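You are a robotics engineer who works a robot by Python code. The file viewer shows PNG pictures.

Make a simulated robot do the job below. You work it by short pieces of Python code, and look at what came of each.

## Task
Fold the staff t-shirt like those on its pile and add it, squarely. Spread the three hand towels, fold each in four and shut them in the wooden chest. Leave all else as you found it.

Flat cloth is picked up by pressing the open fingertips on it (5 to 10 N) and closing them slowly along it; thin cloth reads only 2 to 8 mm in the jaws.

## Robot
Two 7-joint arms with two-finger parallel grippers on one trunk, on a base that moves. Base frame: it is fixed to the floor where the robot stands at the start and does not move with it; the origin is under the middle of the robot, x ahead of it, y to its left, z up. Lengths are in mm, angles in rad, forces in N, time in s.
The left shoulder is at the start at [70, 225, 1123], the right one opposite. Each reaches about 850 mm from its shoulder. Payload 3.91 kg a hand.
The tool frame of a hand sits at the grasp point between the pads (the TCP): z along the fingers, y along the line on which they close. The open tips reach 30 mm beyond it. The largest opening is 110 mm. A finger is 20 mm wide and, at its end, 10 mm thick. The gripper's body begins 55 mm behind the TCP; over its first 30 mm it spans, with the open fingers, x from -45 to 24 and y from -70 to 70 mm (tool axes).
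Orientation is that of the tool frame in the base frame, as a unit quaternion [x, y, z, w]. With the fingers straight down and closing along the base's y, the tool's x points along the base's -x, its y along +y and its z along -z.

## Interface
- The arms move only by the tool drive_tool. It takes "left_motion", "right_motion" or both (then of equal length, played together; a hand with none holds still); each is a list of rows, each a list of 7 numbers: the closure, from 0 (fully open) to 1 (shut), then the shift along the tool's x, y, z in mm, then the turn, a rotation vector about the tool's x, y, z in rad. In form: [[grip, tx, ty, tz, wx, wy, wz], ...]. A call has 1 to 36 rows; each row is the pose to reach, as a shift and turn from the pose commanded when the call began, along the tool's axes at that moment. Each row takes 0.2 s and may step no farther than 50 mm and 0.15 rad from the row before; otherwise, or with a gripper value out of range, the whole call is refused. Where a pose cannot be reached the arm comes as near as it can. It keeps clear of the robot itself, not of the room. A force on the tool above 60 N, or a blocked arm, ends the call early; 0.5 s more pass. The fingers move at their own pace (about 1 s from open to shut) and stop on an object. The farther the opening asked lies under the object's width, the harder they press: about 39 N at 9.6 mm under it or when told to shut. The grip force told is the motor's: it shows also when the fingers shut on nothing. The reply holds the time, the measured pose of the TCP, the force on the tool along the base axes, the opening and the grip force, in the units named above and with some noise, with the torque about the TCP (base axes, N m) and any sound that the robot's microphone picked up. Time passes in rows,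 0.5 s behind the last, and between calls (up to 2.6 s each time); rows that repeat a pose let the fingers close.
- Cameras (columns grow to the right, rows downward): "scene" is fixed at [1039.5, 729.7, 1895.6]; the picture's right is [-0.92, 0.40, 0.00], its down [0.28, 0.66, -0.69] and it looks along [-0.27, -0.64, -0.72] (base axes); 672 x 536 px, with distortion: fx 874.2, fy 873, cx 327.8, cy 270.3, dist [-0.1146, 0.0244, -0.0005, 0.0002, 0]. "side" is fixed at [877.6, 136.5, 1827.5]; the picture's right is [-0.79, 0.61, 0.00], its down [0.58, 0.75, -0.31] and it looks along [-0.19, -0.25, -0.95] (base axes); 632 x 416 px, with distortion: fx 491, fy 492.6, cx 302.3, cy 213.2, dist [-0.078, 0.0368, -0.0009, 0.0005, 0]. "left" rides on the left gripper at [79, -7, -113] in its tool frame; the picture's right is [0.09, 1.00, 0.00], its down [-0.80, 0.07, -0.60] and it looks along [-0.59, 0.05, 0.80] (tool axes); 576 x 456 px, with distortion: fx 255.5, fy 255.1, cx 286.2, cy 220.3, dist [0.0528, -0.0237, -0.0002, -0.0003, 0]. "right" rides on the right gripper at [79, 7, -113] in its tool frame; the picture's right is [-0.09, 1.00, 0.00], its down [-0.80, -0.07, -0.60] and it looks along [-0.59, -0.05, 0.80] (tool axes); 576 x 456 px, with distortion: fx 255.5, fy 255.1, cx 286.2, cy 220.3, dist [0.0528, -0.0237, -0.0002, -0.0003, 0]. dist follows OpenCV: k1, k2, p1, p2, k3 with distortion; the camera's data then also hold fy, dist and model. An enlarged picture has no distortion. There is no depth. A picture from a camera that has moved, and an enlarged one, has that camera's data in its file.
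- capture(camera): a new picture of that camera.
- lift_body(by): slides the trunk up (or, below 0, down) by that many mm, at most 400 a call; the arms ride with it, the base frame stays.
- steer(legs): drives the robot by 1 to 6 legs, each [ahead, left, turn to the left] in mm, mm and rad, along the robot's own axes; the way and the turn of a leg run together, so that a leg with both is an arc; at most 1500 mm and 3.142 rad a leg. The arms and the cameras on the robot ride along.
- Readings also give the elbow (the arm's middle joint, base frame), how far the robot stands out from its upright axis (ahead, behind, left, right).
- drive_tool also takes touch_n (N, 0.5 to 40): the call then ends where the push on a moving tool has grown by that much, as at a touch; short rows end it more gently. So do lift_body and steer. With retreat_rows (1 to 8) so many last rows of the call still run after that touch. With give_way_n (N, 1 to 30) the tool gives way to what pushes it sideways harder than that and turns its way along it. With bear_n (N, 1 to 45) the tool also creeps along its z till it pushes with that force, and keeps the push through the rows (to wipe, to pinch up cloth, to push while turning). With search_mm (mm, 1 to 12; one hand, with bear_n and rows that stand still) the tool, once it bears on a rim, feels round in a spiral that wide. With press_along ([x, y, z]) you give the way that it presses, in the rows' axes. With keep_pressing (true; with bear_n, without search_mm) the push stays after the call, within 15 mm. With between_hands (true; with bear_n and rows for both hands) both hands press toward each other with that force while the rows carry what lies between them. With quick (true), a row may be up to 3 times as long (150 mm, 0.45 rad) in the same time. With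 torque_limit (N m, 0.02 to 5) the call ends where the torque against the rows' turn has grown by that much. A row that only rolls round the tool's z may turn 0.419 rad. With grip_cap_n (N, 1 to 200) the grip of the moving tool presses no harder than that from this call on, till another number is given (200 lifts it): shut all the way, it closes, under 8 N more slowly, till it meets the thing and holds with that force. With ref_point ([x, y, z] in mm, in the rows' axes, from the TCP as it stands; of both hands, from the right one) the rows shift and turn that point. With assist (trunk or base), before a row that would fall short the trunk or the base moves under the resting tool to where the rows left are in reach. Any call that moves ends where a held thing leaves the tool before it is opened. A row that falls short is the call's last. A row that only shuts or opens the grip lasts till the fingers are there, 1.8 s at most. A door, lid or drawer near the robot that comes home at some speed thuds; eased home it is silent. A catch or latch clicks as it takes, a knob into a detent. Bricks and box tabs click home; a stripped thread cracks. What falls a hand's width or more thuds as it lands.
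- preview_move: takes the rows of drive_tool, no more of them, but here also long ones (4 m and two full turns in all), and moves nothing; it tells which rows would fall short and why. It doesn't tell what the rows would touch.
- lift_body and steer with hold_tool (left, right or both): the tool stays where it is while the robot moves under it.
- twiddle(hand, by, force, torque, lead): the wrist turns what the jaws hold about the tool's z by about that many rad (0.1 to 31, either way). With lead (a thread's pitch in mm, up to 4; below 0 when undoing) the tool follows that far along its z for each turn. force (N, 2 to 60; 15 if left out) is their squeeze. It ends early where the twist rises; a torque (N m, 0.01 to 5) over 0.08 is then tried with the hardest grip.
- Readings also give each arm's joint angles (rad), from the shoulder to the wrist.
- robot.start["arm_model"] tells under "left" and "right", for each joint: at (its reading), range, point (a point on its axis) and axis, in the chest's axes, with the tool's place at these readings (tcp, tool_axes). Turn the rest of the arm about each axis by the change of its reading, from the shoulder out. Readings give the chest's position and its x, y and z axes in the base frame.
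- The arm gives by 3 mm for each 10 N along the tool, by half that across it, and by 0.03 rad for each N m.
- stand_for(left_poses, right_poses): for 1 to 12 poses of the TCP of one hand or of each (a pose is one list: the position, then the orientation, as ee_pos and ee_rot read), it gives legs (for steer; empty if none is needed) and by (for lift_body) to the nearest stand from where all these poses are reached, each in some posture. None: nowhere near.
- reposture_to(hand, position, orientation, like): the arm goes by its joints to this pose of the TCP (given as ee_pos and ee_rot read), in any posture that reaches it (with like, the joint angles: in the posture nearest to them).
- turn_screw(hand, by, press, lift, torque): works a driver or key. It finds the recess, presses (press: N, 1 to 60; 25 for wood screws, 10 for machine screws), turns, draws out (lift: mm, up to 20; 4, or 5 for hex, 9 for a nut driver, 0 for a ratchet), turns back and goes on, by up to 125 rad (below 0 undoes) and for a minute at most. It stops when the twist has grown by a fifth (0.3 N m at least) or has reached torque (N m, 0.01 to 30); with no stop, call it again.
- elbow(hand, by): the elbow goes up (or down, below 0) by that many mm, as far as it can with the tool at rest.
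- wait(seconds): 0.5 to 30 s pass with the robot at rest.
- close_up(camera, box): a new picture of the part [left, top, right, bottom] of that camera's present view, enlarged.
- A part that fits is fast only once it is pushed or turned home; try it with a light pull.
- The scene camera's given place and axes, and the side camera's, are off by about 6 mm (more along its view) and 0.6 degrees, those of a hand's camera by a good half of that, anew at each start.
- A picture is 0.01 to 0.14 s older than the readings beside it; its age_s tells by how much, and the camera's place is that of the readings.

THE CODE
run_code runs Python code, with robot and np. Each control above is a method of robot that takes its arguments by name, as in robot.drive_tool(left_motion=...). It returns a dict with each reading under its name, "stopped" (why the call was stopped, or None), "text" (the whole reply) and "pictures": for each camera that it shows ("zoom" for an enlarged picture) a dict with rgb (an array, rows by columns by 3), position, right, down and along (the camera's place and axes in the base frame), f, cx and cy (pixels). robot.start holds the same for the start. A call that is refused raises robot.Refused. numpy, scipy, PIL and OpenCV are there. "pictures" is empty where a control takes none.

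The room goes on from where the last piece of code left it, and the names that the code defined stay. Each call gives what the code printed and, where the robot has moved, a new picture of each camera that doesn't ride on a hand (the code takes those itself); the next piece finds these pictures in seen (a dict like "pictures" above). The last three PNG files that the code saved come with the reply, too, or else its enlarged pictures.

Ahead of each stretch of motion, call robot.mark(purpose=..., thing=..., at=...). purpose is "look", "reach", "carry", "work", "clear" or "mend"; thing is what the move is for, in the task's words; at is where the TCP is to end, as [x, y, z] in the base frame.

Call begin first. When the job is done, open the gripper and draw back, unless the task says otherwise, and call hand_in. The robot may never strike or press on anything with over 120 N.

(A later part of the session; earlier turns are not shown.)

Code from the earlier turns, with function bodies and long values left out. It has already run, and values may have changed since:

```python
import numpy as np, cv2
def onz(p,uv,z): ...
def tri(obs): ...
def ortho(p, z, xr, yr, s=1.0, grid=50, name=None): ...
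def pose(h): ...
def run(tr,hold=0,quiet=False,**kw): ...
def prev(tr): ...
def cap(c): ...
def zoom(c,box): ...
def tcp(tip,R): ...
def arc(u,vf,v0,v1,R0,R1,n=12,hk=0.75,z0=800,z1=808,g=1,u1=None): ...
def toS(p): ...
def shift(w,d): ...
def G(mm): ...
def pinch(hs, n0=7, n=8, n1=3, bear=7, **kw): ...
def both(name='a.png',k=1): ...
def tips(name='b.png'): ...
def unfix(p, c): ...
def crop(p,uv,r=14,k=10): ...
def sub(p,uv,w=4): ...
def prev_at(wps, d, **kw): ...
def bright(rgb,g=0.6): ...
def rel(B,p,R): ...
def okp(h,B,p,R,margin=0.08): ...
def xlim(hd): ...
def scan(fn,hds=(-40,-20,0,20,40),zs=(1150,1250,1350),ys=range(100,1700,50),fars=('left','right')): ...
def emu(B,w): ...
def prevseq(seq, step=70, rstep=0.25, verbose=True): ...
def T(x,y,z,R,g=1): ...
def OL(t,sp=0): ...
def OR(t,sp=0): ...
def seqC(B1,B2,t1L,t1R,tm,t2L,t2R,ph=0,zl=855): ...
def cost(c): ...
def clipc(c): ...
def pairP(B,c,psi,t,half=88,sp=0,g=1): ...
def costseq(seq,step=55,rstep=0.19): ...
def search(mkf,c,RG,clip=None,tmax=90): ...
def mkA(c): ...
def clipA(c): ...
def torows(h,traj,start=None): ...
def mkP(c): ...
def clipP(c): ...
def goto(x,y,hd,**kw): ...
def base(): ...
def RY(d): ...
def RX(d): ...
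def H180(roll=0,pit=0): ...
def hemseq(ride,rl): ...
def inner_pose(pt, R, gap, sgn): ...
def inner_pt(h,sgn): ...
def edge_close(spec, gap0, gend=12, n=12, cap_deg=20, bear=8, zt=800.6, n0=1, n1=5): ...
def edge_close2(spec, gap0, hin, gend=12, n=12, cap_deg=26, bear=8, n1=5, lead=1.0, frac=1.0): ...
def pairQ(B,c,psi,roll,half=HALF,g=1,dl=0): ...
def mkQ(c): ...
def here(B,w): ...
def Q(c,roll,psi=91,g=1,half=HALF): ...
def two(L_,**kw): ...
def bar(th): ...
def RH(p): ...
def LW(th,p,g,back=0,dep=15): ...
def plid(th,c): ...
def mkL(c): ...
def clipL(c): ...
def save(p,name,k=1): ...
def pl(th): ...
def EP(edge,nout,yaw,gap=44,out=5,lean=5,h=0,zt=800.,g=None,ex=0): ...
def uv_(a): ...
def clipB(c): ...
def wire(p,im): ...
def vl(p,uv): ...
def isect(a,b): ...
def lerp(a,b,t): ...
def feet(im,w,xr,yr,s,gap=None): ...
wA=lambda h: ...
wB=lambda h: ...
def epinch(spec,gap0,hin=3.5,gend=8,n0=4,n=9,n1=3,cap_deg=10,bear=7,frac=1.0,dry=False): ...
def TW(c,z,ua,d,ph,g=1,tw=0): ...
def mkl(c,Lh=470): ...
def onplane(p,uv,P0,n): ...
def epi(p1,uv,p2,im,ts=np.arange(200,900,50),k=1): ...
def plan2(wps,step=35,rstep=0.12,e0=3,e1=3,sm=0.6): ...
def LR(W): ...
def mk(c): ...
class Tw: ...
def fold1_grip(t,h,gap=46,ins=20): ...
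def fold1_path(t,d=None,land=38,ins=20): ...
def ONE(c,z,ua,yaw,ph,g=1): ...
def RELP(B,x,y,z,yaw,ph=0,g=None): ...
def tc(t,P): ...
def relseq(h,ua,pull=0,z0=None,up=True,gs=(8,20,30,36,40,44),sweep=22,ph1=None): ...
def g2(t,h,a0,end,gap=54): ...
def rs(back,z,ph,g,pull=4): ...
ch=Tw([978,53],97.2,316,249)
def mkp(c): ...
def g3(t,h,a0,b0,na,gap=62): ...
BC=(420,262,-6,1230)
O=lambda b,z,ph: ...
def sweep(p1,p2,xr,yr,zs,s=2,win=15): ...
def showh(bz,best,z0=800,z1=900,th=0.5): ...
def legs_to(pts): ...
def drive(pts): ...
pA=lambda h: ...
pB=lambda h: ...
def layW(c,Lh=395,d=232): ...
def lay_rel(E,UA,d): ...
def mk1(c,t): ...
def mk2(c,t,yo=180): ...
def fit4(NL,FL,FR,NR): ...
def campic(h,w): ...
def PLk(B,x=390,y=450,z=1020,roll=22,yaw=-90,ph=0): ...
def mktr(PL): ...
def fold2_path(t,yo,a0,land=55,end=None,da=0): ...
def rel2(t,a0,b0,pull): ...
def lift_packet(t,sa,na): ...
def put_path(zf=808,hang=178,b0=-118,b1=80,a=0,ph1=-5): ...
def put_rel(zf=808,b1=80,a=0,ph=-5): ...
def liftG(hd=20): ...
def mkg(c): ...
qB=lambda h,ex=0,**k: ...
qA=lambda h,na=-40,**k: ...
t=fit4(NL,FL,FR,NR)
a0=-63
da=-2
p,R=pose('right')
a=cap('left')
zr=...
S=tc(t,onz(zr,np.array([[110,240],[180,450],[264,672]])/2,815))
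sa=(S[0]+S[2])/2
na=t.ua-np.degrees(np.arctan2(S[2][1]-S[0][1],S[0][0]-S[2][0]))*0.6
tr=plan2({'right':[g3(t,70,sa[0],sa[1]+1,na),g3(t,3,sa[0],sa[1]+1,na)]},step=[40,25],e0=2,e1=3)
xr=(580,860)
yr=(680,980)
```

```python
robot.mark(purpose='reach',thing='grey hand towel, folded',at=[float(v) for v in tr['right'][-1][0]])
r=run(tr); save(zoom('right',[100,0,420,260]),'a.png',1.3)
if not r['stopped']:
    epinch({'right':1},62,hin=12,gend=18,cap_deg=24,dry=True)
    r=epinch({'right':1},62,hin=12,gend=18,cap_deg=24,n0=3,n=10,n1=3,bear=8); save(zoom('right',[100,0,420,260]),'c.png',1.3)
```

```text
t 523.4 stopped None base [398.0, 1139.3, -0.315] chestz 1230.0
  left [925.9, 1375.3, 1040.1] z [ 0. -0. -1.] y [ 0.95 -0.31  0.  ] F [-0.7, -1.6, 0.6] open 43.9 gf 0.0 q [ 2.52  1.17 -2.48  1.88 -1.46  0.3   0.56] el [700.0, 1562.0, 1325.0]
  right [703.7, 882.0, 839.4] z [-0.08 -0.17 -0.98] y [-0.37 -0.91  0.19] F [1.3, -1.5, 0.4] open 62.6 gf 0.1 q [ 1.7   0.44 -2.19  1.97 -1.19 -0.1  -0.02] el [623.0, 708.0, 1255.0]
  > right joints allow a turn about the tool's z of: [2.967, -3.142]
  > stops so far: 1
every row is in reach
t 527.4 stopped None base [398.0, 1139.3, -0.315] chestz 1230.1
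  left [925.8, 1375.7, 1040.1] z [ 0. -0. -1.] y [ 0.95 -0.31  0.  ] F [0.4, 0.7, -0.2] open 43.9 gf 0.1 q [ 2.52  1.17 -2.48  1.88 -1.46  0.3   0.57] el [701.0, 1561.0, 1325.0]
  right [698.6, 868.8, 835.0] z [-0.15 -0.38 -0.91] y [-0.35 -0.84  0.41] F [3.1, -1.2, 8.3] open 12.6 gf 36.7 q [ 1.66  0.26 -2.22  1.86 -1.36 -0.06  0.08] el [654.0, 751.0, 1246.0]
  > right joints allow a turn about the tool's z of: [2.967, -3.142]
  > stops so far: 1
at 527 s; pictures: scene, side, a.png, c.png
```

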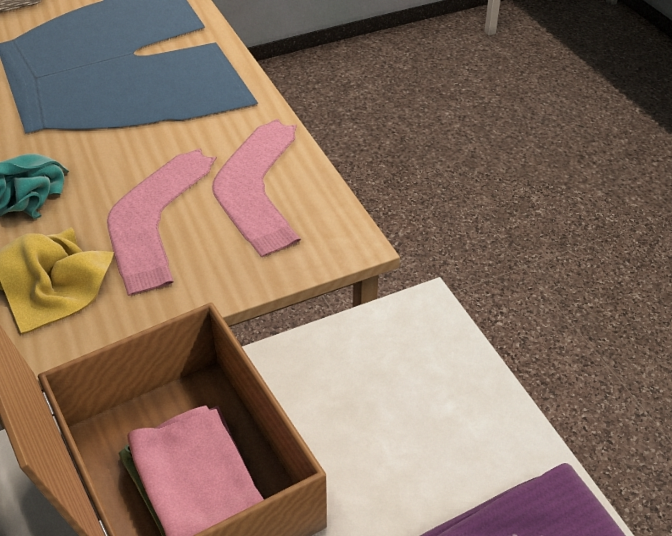

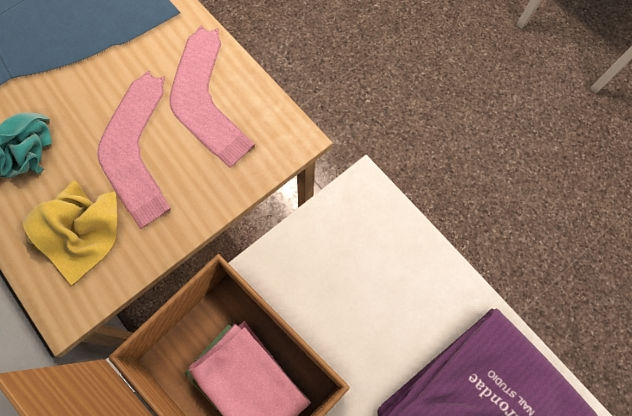

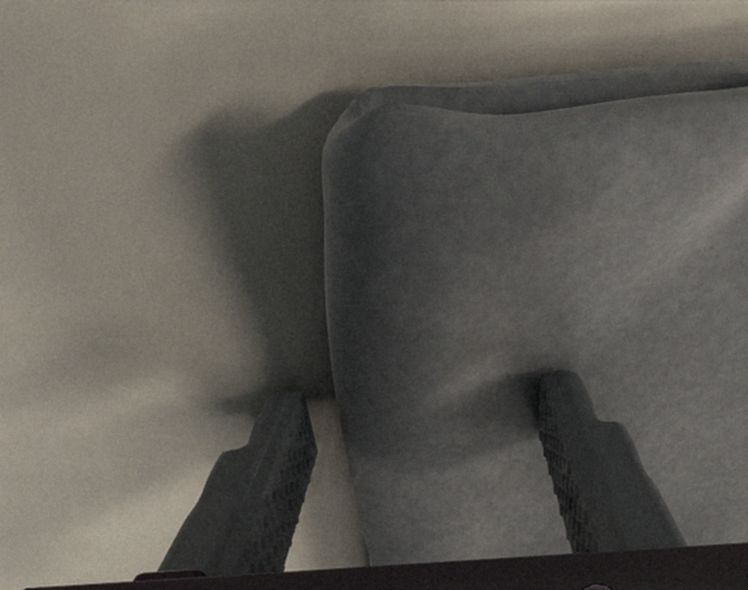

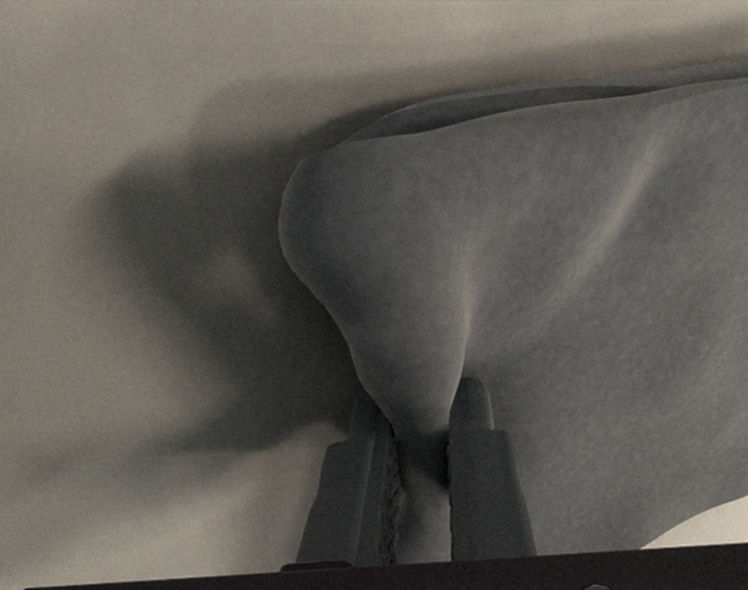

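```python
tr=lift_packet(t,sa,na)
robot.mark(purpose='carry',thing='grey hand towel, into the wooden chest',at=[967,140,900])
if 'every row' in prev(tr)['text']:
    r=run(tr); a,b=both('c.png',1.0)
    if not r['stopped'] and r['right_opening']>9:
        drive([BC[:3]])
        zs_=zoom('scene',[40,200,340,536]); zd_=zoom('side',[100,230,360,416]); save(bright(zs_['rgb'],0.75),'a.png',1.6); save(bright(zd_['rgb'],0.8),'b.png',1.6)
        p,R=pose('right'); print('tip',tc(ch,p),p[2]-30)
```

```text
17 rows: every row is in reach
t 531.4 stopped None base [398.0, 1139.3, -0.315] chestz 1229.2
  left [925.9, 1375.0, 1040.4] z [ 0. -0. -1.] y [ 0.95 -0.31  0.  ] F [0.0, 0.8, 1.2] open 43.9 gf 0.0 q [ 2.53  1.18 -2.48  1.88 -1.47  0.3   0.56] el [700.0, 1562.0, 1324.0]
  right [892.2, 709.5, 1175.2] z [-0. -0. -1.] y [-0.09 -1.    0.  ] F [2.2, -1.1, -2.8] open 11.6 gf 31.6 q [ 2.32  0.24 -2.54  1.01 -1.42  0.98 -1.32] el [591.0, 774.0, 1417.0]
  > right joints allow a turn about the tool's z of: [4.363, -1.571]
  > stops so far: 1
clearance 59
t 536.7 stopped None base [422.8, 260.1, -0.102] chestz 1229.1
  left [885.8, 605.9, 1040.0] z [ 0. -0. -1.] y [ 1.  -0.1  0. ] F [0.9, -0.1, 0.8] open 43.9 gf 0.1 q [ 2.53  1.18 -2.48  1.88 -1.47  0.3   0.56] el [625.0, 740.0, 1324.0]
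  right [993.0, -51.7, 1175.5] z [-0.    0.01 -1.  ] y [ 0.13 -0.99 -0.01] F [2.8, -2.2, -2.4] open 11.6 gf 31.5 q [ 2.32  0.25 -2.54  1.02 -1.41  0.98 -1.33] el [685.0, -55.0, 1417.0]
  > stops so far: 1
tip [[   1.8 -105.8]] 1145.5
at 537 s; pictures: scene, side, c.png, a.png, b.png
```

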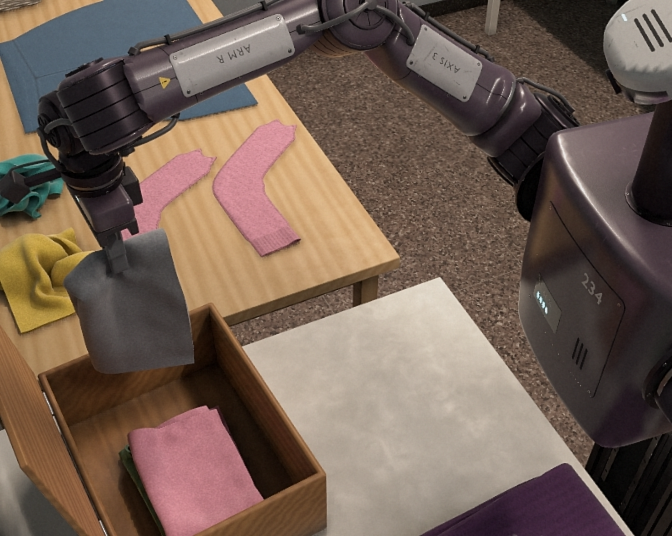

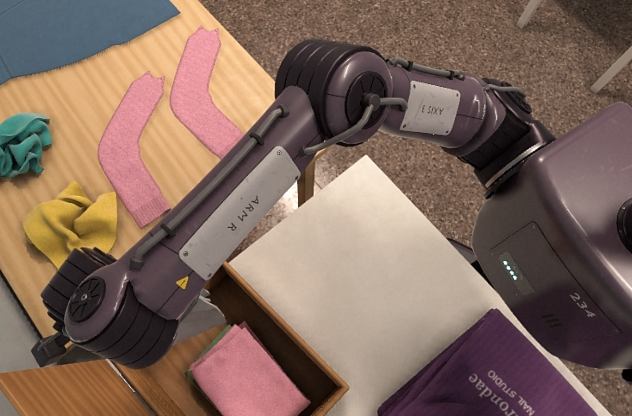

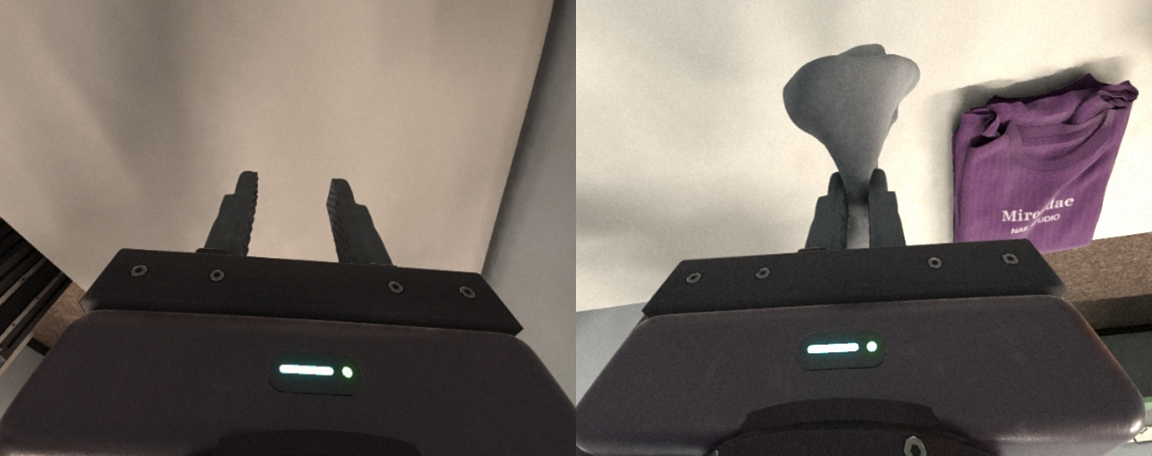

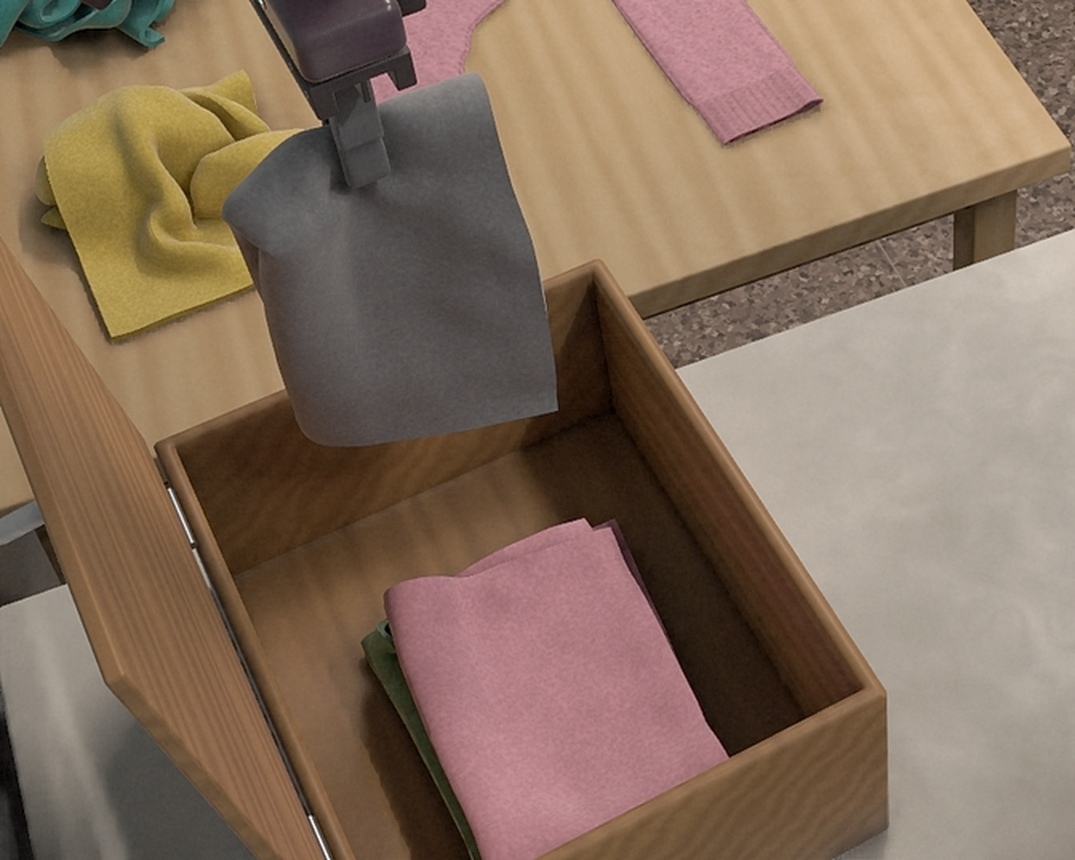

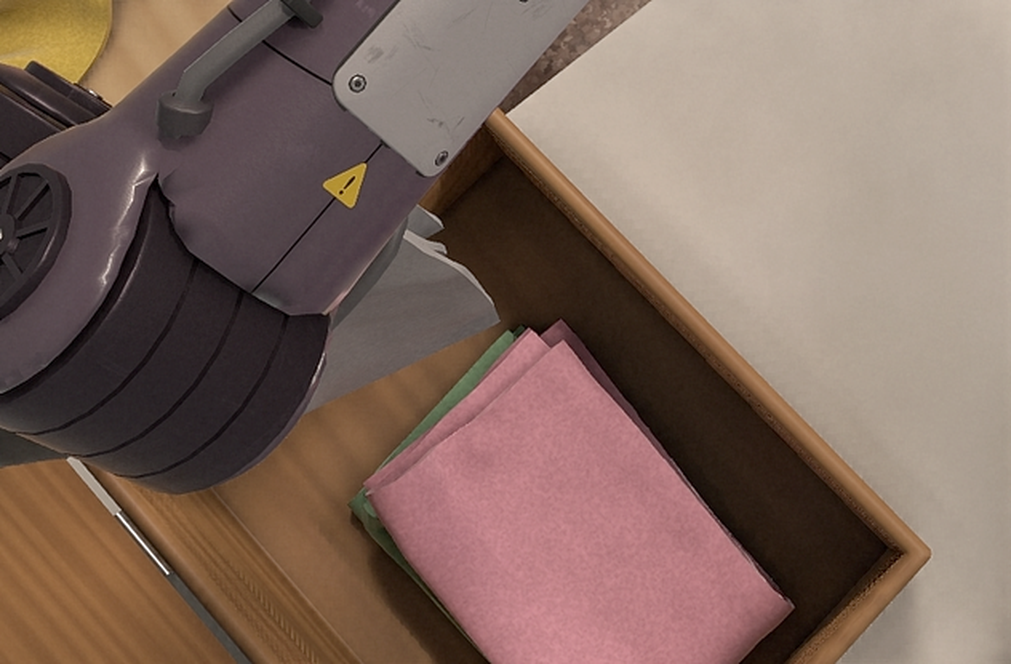

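```python
X=tri([(zs_,np.array([557,411])/1.6),(zd_,np.array([499,320])/1.6)]); print(X,tc(ch,X[0]))
for uv in([444,228],[447,250]): print(tc(ch,onz(zd_,np.array(uv)/1.6,972)))
for uv in([340,447],[305,432]): print(tc(ch,onz(zs_,np.array(uv)/1.6,972)))
for s_,d_ in(([584,518],[531,327]),([612,528],[563,341]),([617,520],[559,319]),([388,590],[372,495])):
    X=tri([(zs_,np.array(s_)/1.6),(zd_,np.array(d_)/1.6)]); print('pink',X,tc(ch,X[0]))
b=cap('right'); save(bright(b['rgb'],0.7),'a.png',1.8)
zr=zoom('right',[170,0,400,200]); save(bright(zr['rgb'],0.7),'b.png',1.5)
```

```text
(array([926.5, -16.4, 954.5]), [0.6, 0.6]) [[-59.8 -62.4]]
[[ -71.1 -112.5]]
[[ -64.8 -103.3]]
[[ 51.8 -84.3]]
[[  64.4 -103. ]]
pink (array([920.9, -21.3, 845.2]), [0.0, 0.0]) [[-66.  -66.6]]
pink (array([910.1,  -2.4, 854. ]), [0.9, 0.9]) [[-74.3 -46.5]]
pink (array([904.6, -15.3, 841.9]), [1.4, 1.4]) [[-81.4 -58.6]]
pink (array([1037.7,    2.4,  873.2]), [0.1, 0.1]) [[ 52.9 -57.7]]
at 540 s; pictures: a.png, b.png
```

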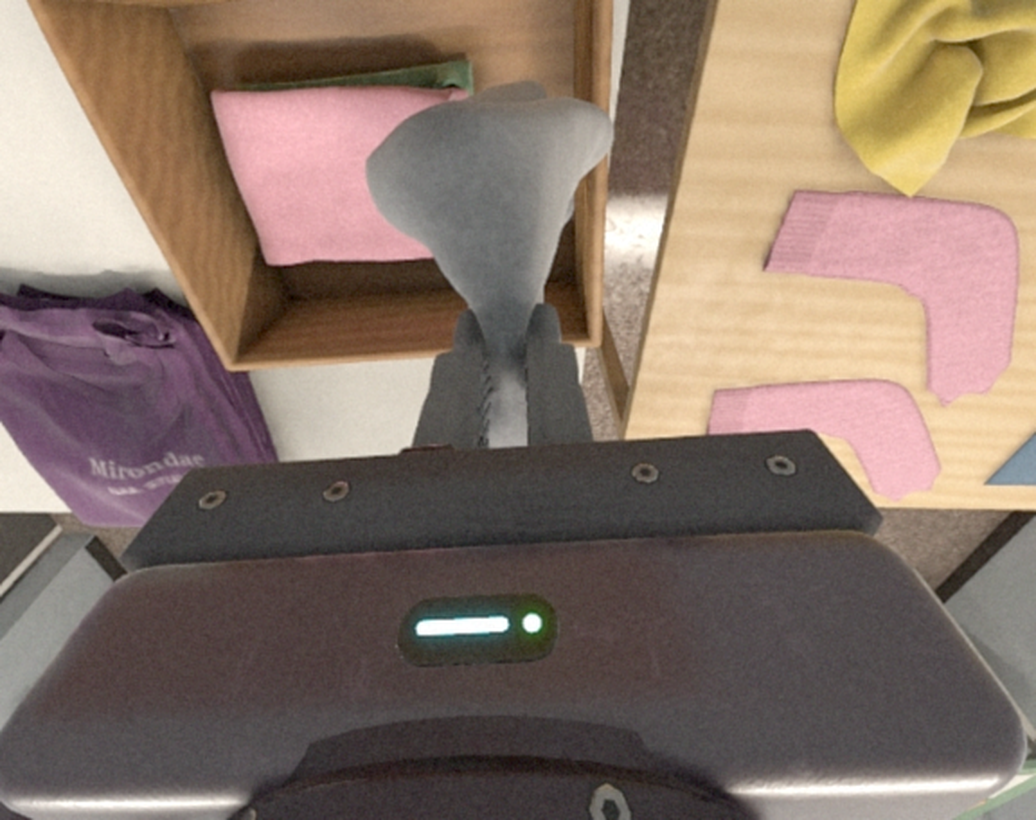

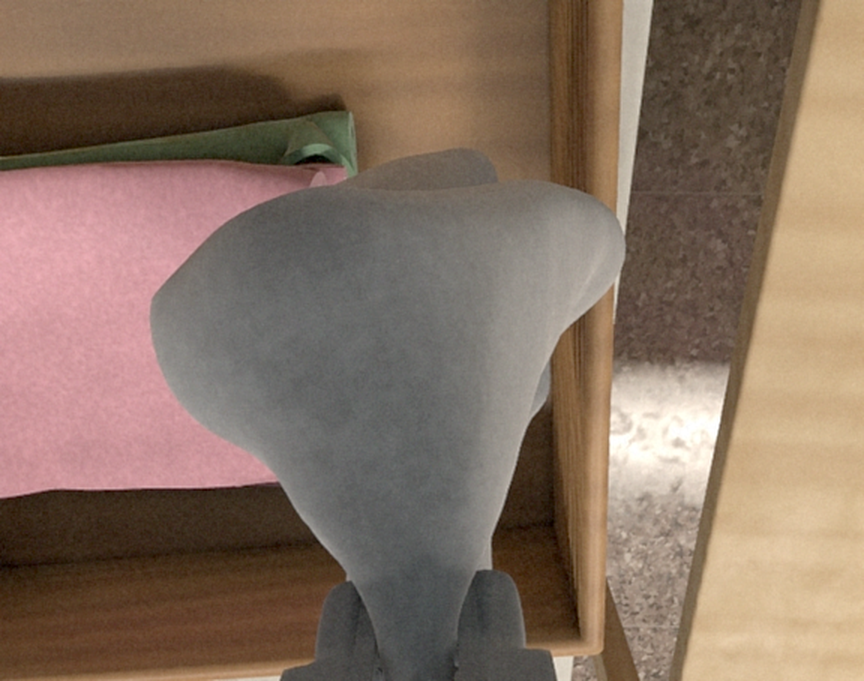

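```python
Or=lambda b,z,ph,g=1,a=0: ONE(ch.pt(a,b),z,ch.ua,ch.fa+180,ph,g)
tr=plan2({'right':[Or(20,1122,0),Or(92,1088,0),Or(113,1064,0)]},step=[36,30,20],e0=2,e1=3)
robot.mark(purpose='carry',thing='grey hand towel, into the wooden chest',at=[float(v) for v in Or(-48,876,0)[0]])
if 'every row' in prev(tr)['text']:
    r=run(tr)
    zs_=zoom('scene',[40,280,340,536]); zd_=zoom('side',[130,250,380,416]); save(bright(zs_['rgb'],0.75),'a.png',1.5); save(bright(zd_['rgb'],0.8),'b.png',1.5)
    b=cap('right'); save(bright(b['rgb'],0.7),'c.png',1.6)
```

```text
11 rows: every row is in reach
t 542.2 stopped None base [422.8, 259.9, -0.102] chestz 1229.2
  left [886.2, 604.9, 1040.1] z [ 0. -0. -1.] y [ 1.  -0.1  0. ] F [-0.1, 0.3, -0.1] open 43.9 gf 0.1 q [ 2.52  1.17 -2.48  1.88 -1.47  0.3   0.57] el [626.0, 740.0, 1324.0]
  right [963.2, 164.3, 1093.6] z [ 0.  0. -1.] y [ 0.13 -0.99  0.  ] F [2.3, -1.2, -2.0] open 11.6 gf 32.0 q [ 2.21  0.1  -2.17  1.32 -1.22  0.73 -0.64] el [712.0, -8.0, 1399.0]
  > right joints allow a turn about the tool's z of: [3.665, -2.618]
  > stops so far: 1
at 543 s; pictures: scene, side, a.png, b.png, c.png
```

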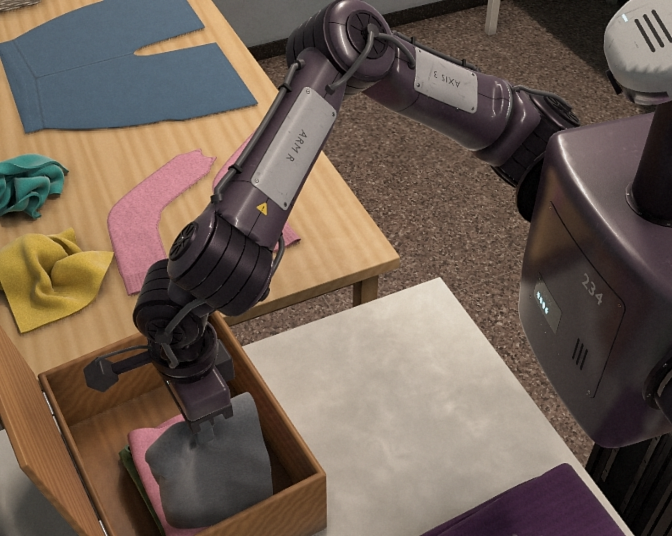

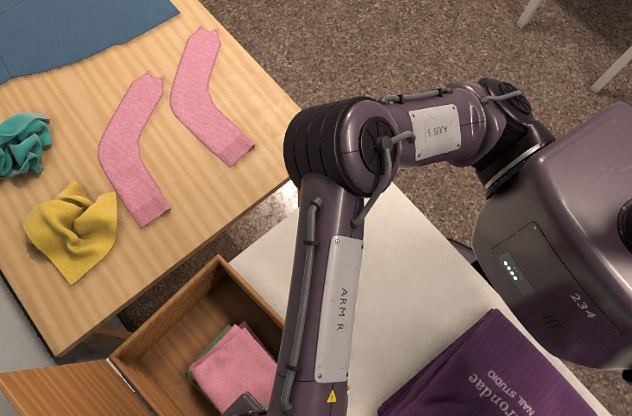

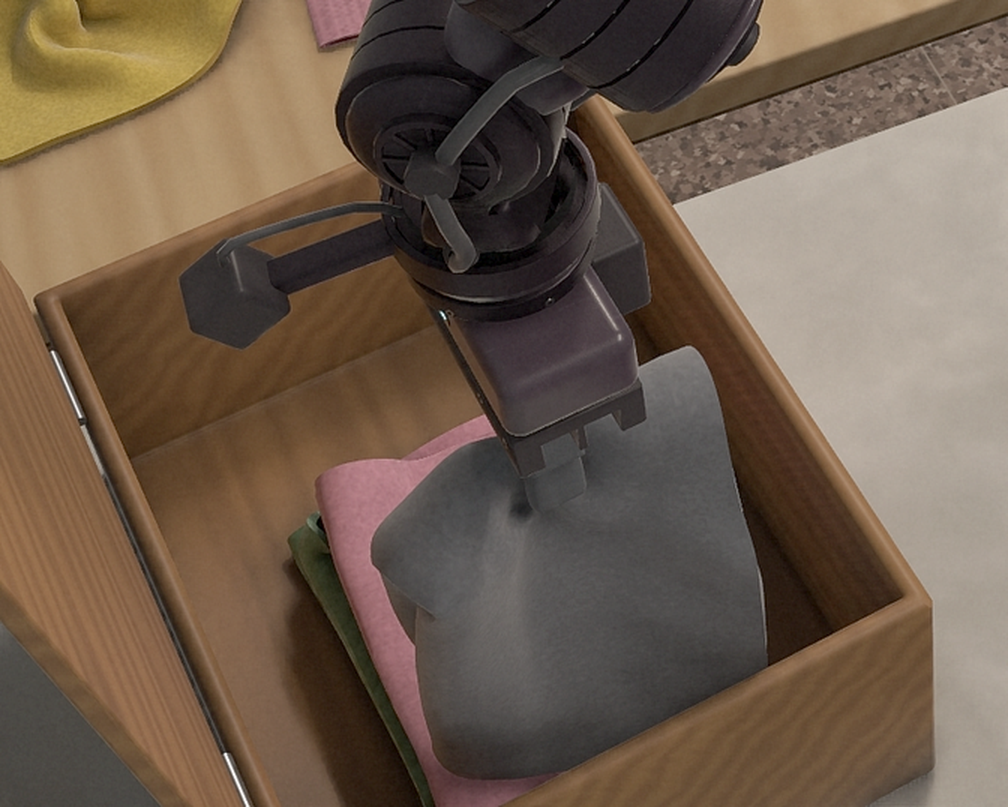

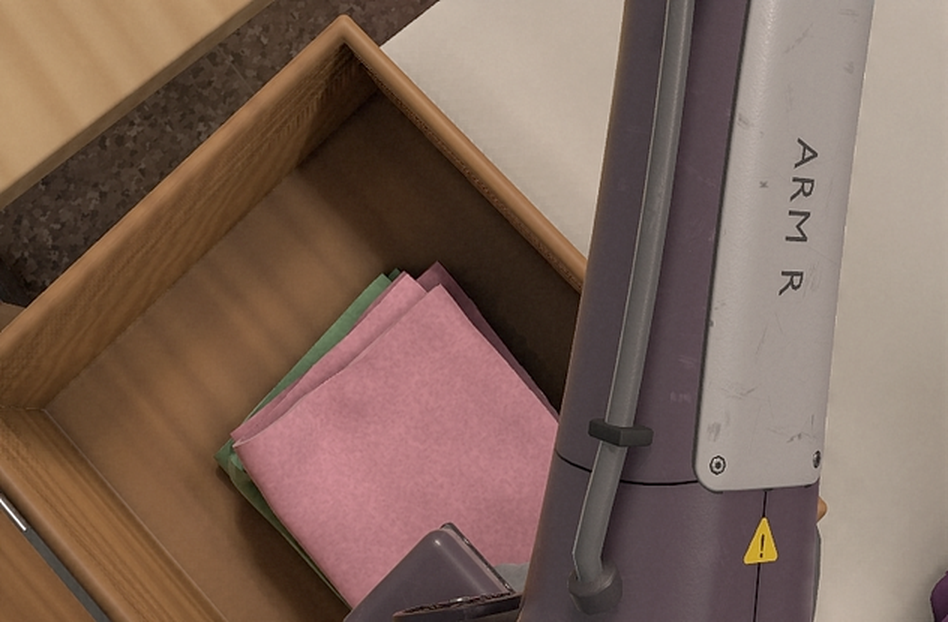

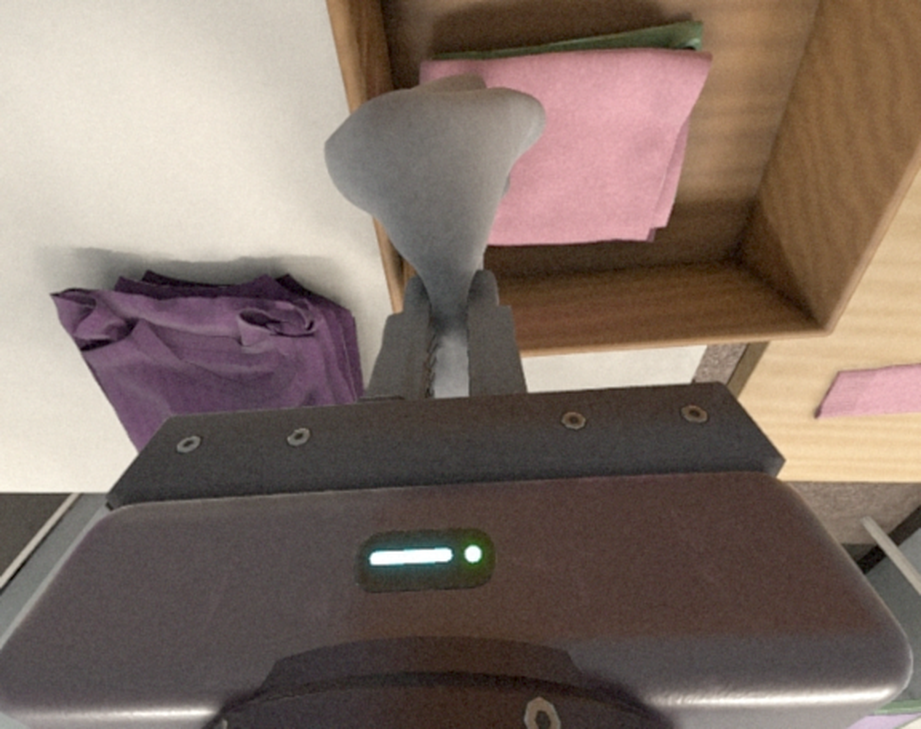

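```python
zf=854
tr=plan2({'right':[Or(112,1040,0),Or(92,1018,2),Or(52,986,6),Or(-4,930,6),Or(-37,890,-3),Or(-49,zf+21,-8)]},step=[16,22,24,24,22,16],e0=2,e1=2)
if 'every row' in prev(tr)['text']:
    r=run(tr)
    zs_=zoom('scene',[40,280,340,536]); zd_=zoom('side',[130,250,380,416]); save(bright(zs_['rgb'],0.75),'a.png',1.5); save(bright(zd_['rgb'],0.8),'b.png',1.5)
    b=cap('right'); save(bright(b['rgb'],0.7),'c.png',1.6)
```

```text
14 rows: every row is in reach
t 547.5 stopped None base [422.8, 259.9, -0.102] chestz 1228.8
  left [886.1, 604.8, 1040.2] z [ 0. -0. -1.] y [ 1.  -0.1  0. ] F [-1.5, 0.9, 1.2] open 43.9 gf 0.1 q [ 2.53  1.18 -2.48  1.88 -1.47  0.3   0.56] el [626.0, 740.0, 1324.0]
  right [983.2, 8.9, 904.9] z [ 0.01 -0.14 -0.99] y [ 0.12 -0.98  0.14] F [2.4, 0.0, -2.0] open 11.6 gf 31.6 q [ 1.79  0.34 -2.21  1.24 -1.18  0.26 -0.9 ] el [740.0, -83.0, 1280.0]
  > right joints allow a turn about the tool's z of: [4.014, -2.269]
  > stops so far: 1
at 547 s; pictures: scene, side, a.png, b.png, c.png
```

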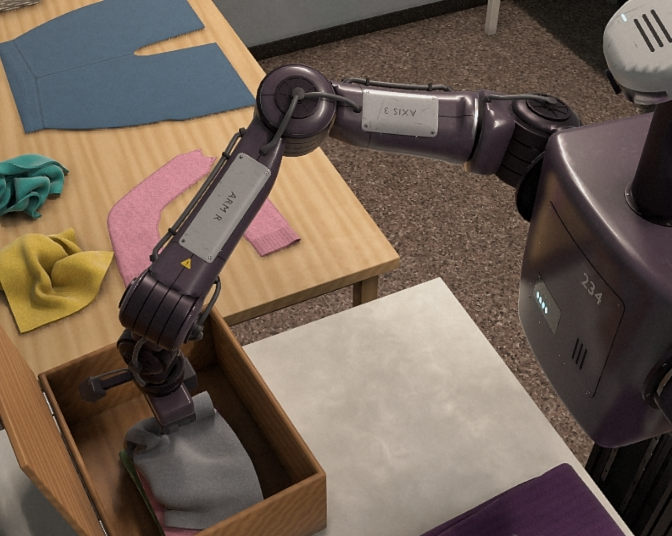

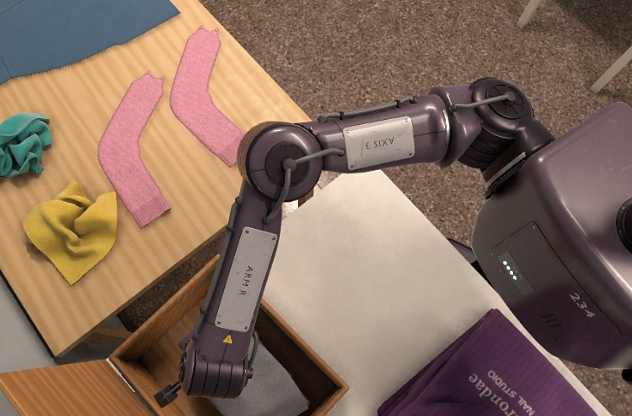

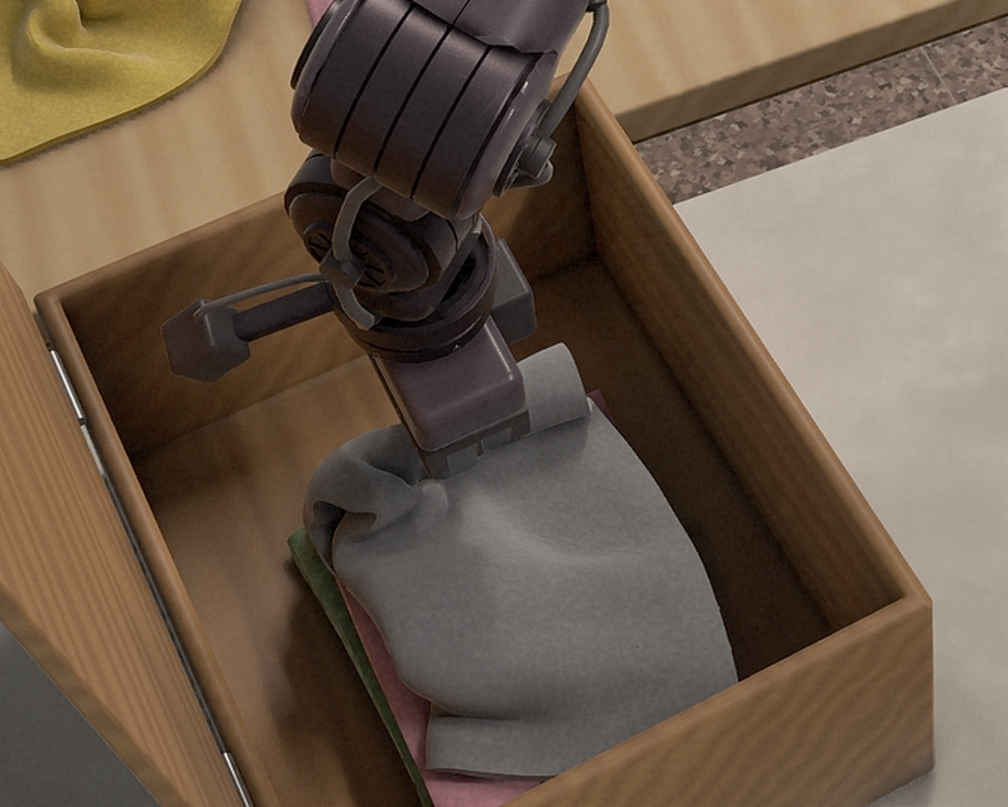

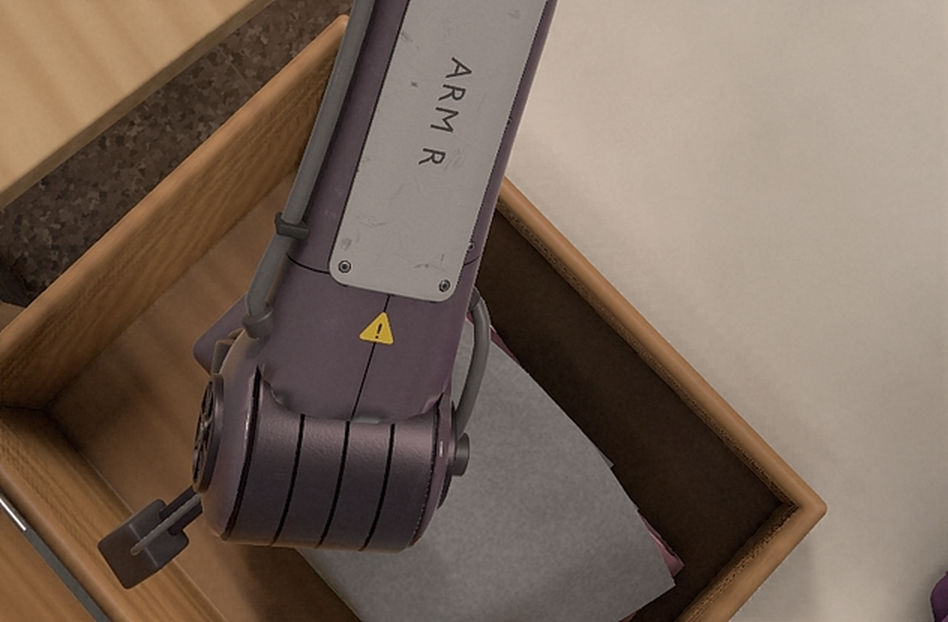

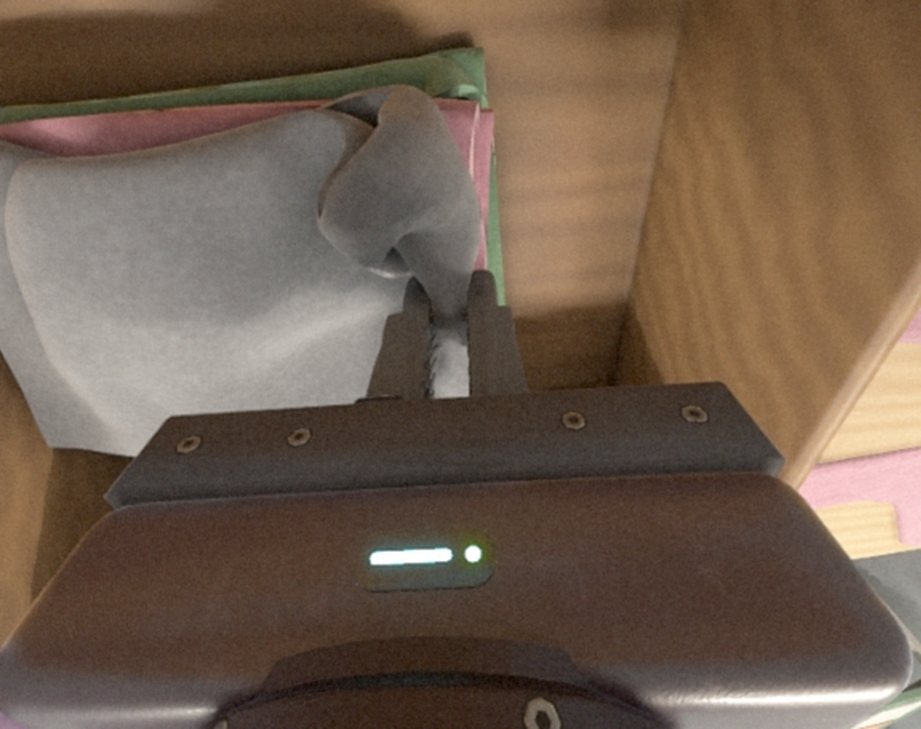

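```python
z1=zoom('scene',[125,455,225,536]); save(bright(z1['rgb'],0.6),'a.png',1.6)
z2=zoom('side',[240,340,330,416]); save(bright(z2['rgb'],0.6),'b.png',1.6)
z3=zoom('right',[0,20,220,300]); save(bright(z3['rgb'],0.8),'c.png',1.8)
for uv in ([613,467],[675,586],[683,566]): print(tc(ch,onz(zd_,np.array(uv)/1.5,862)))
for uv in ([427,768],[430,712],[398,680]): print(tc(ch,onz(zs_,np.array(uv)/1.5,872)))
```

```text
[[-73.7  83.6]]
[[-55.7 145.8]]
[[-65.2 142.1]]
[[66.5 97.7]]
[[55.6 74.7]]
[[61.5 54.1]]
at 547 s; pictures: a.png, b.png, c.png
```

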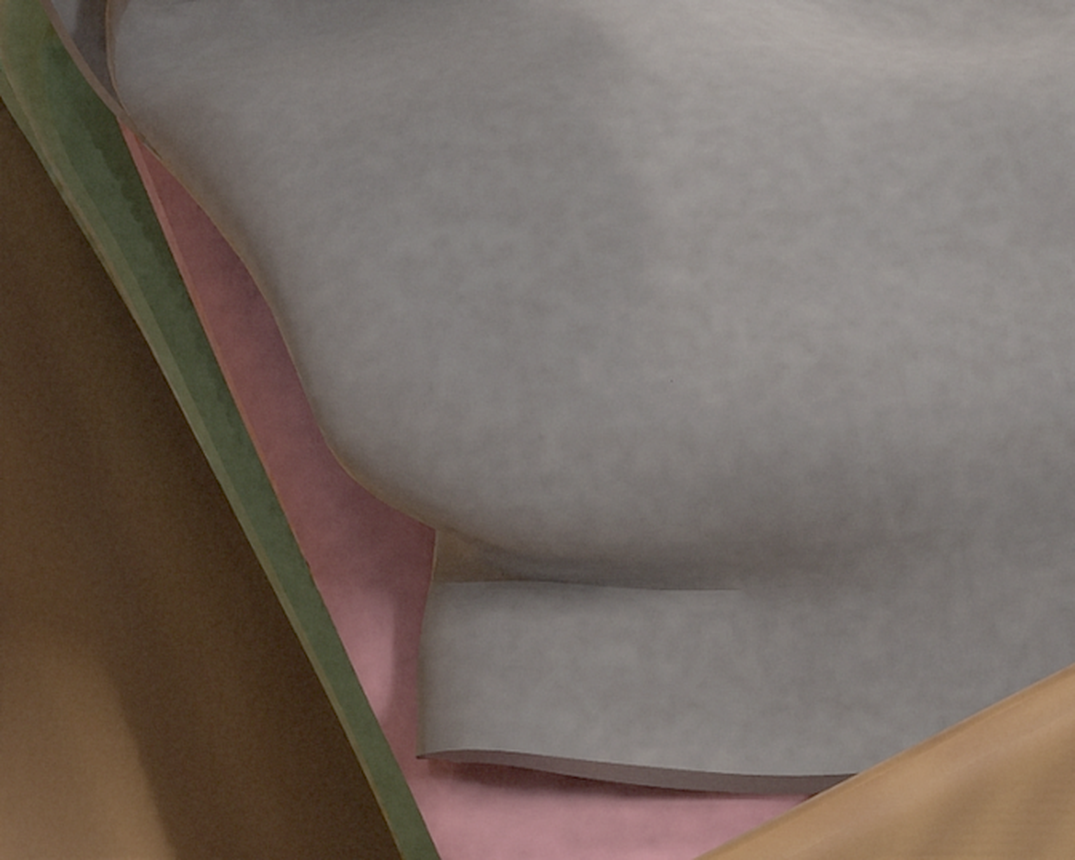

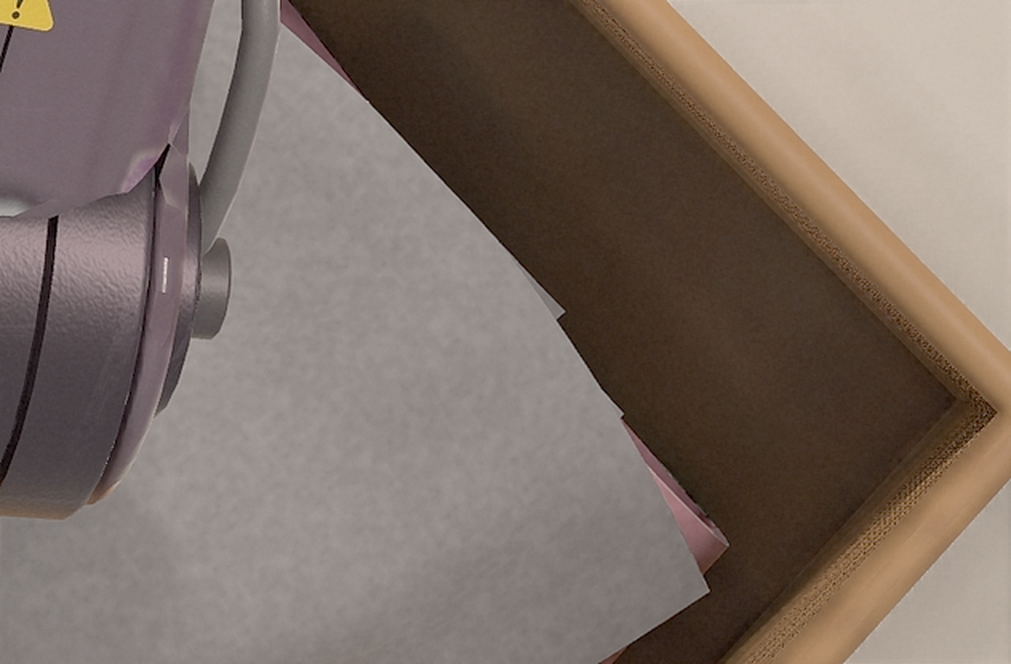

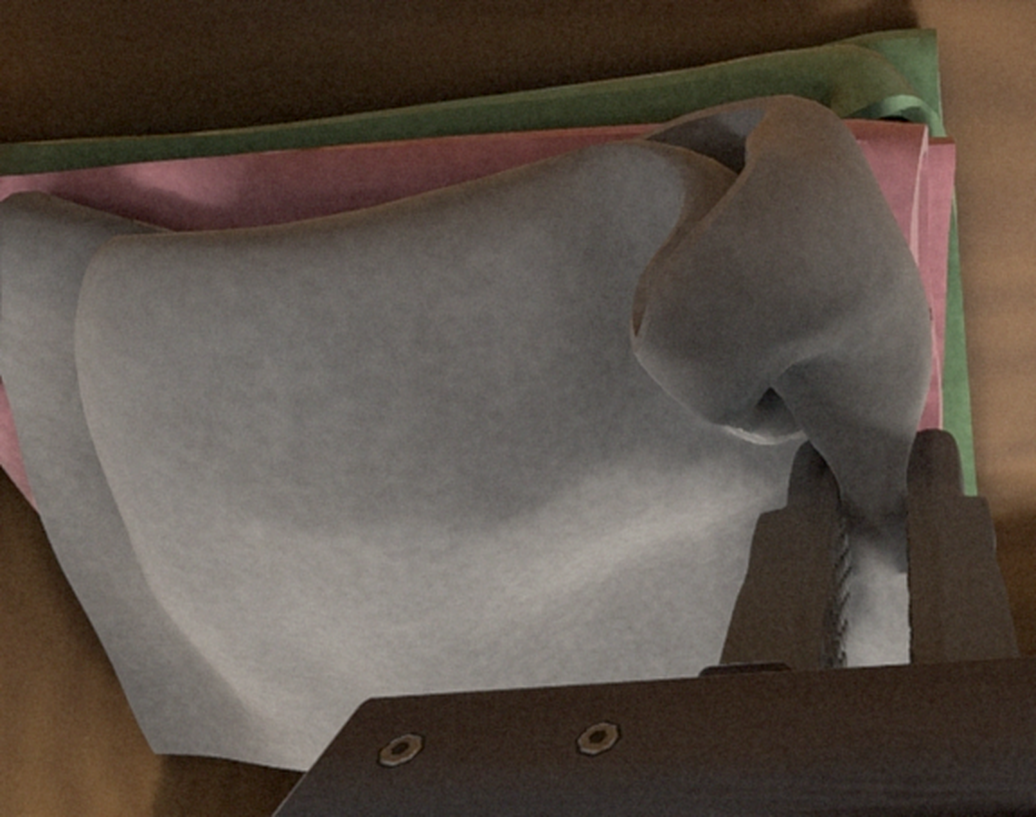

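```python
Of=lambda b,z,ph,tw=0,g=1,a=0: ONE(ch.pt(a,b),z,ch.ua+180+tw,ch.fa+180+tw,ph,g)
robot.mark(purpose='mend',thing='grey hand towel, lay it again',at=[float(v) for v in Of(94,875,-8)[0]])
tr=plan2({'right':[Of(-34,935,0,0),Of(-26,1010,0,4),Of(-45,1072,0,13,a=2),Of(-80,1092,0,20,a=4)]},step=[24,28,26,20],e0=2,e1=3)
if 'every row' in prev(tr)['text']:
    r=run(tr)
    zs_=zoom('scene',[40,240,320,536]); zd_=zoom('side',[130,250,340,416]); save(bright(zs_['rgb'],0.7),'a.png',1.6); save(bright(zd_['rgb'],0.8),'b.png',1.6)
    zr=zoom('right',[120,0,420,220]); save(bright(zr['rgb'],0.7),'c.png',1.6)
```

```text
13 rows: every row is in reach
t 550.3 stopped None base [422.8, 259.9, -0.102] chestz 1229.1
  left [886.1, 604.9, 1040.1] z [ 0. -0. -1.] y [ 1.  -0.1  0. ] F [-0.4, -1.4, 2.1] open 43.9 gf 0.1 q [ 2.53  1.18 -2.48  1.88 -1.47  0.3   0.56] el [626.0, 740.0, 1324.0]
  right [992.9, -26.1, 1121.5] z [-0.   -0.01 -1.  ] y [ 0.46 -0.89  0.  ] F [1.3, 0.8, -4.4] open 11.2 gf 31.4 q [ 2.25  0.32 -2.4   1.16 -1.33  0.8  -1.49] el [692.0, -74.0, 1399.0]
  > right joints allow a turn about the tool's z of: [4.538, -1.571]
  > stops so far: 1
at 551 s; pictures: scene, side, a.png, b.png, c.png
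```

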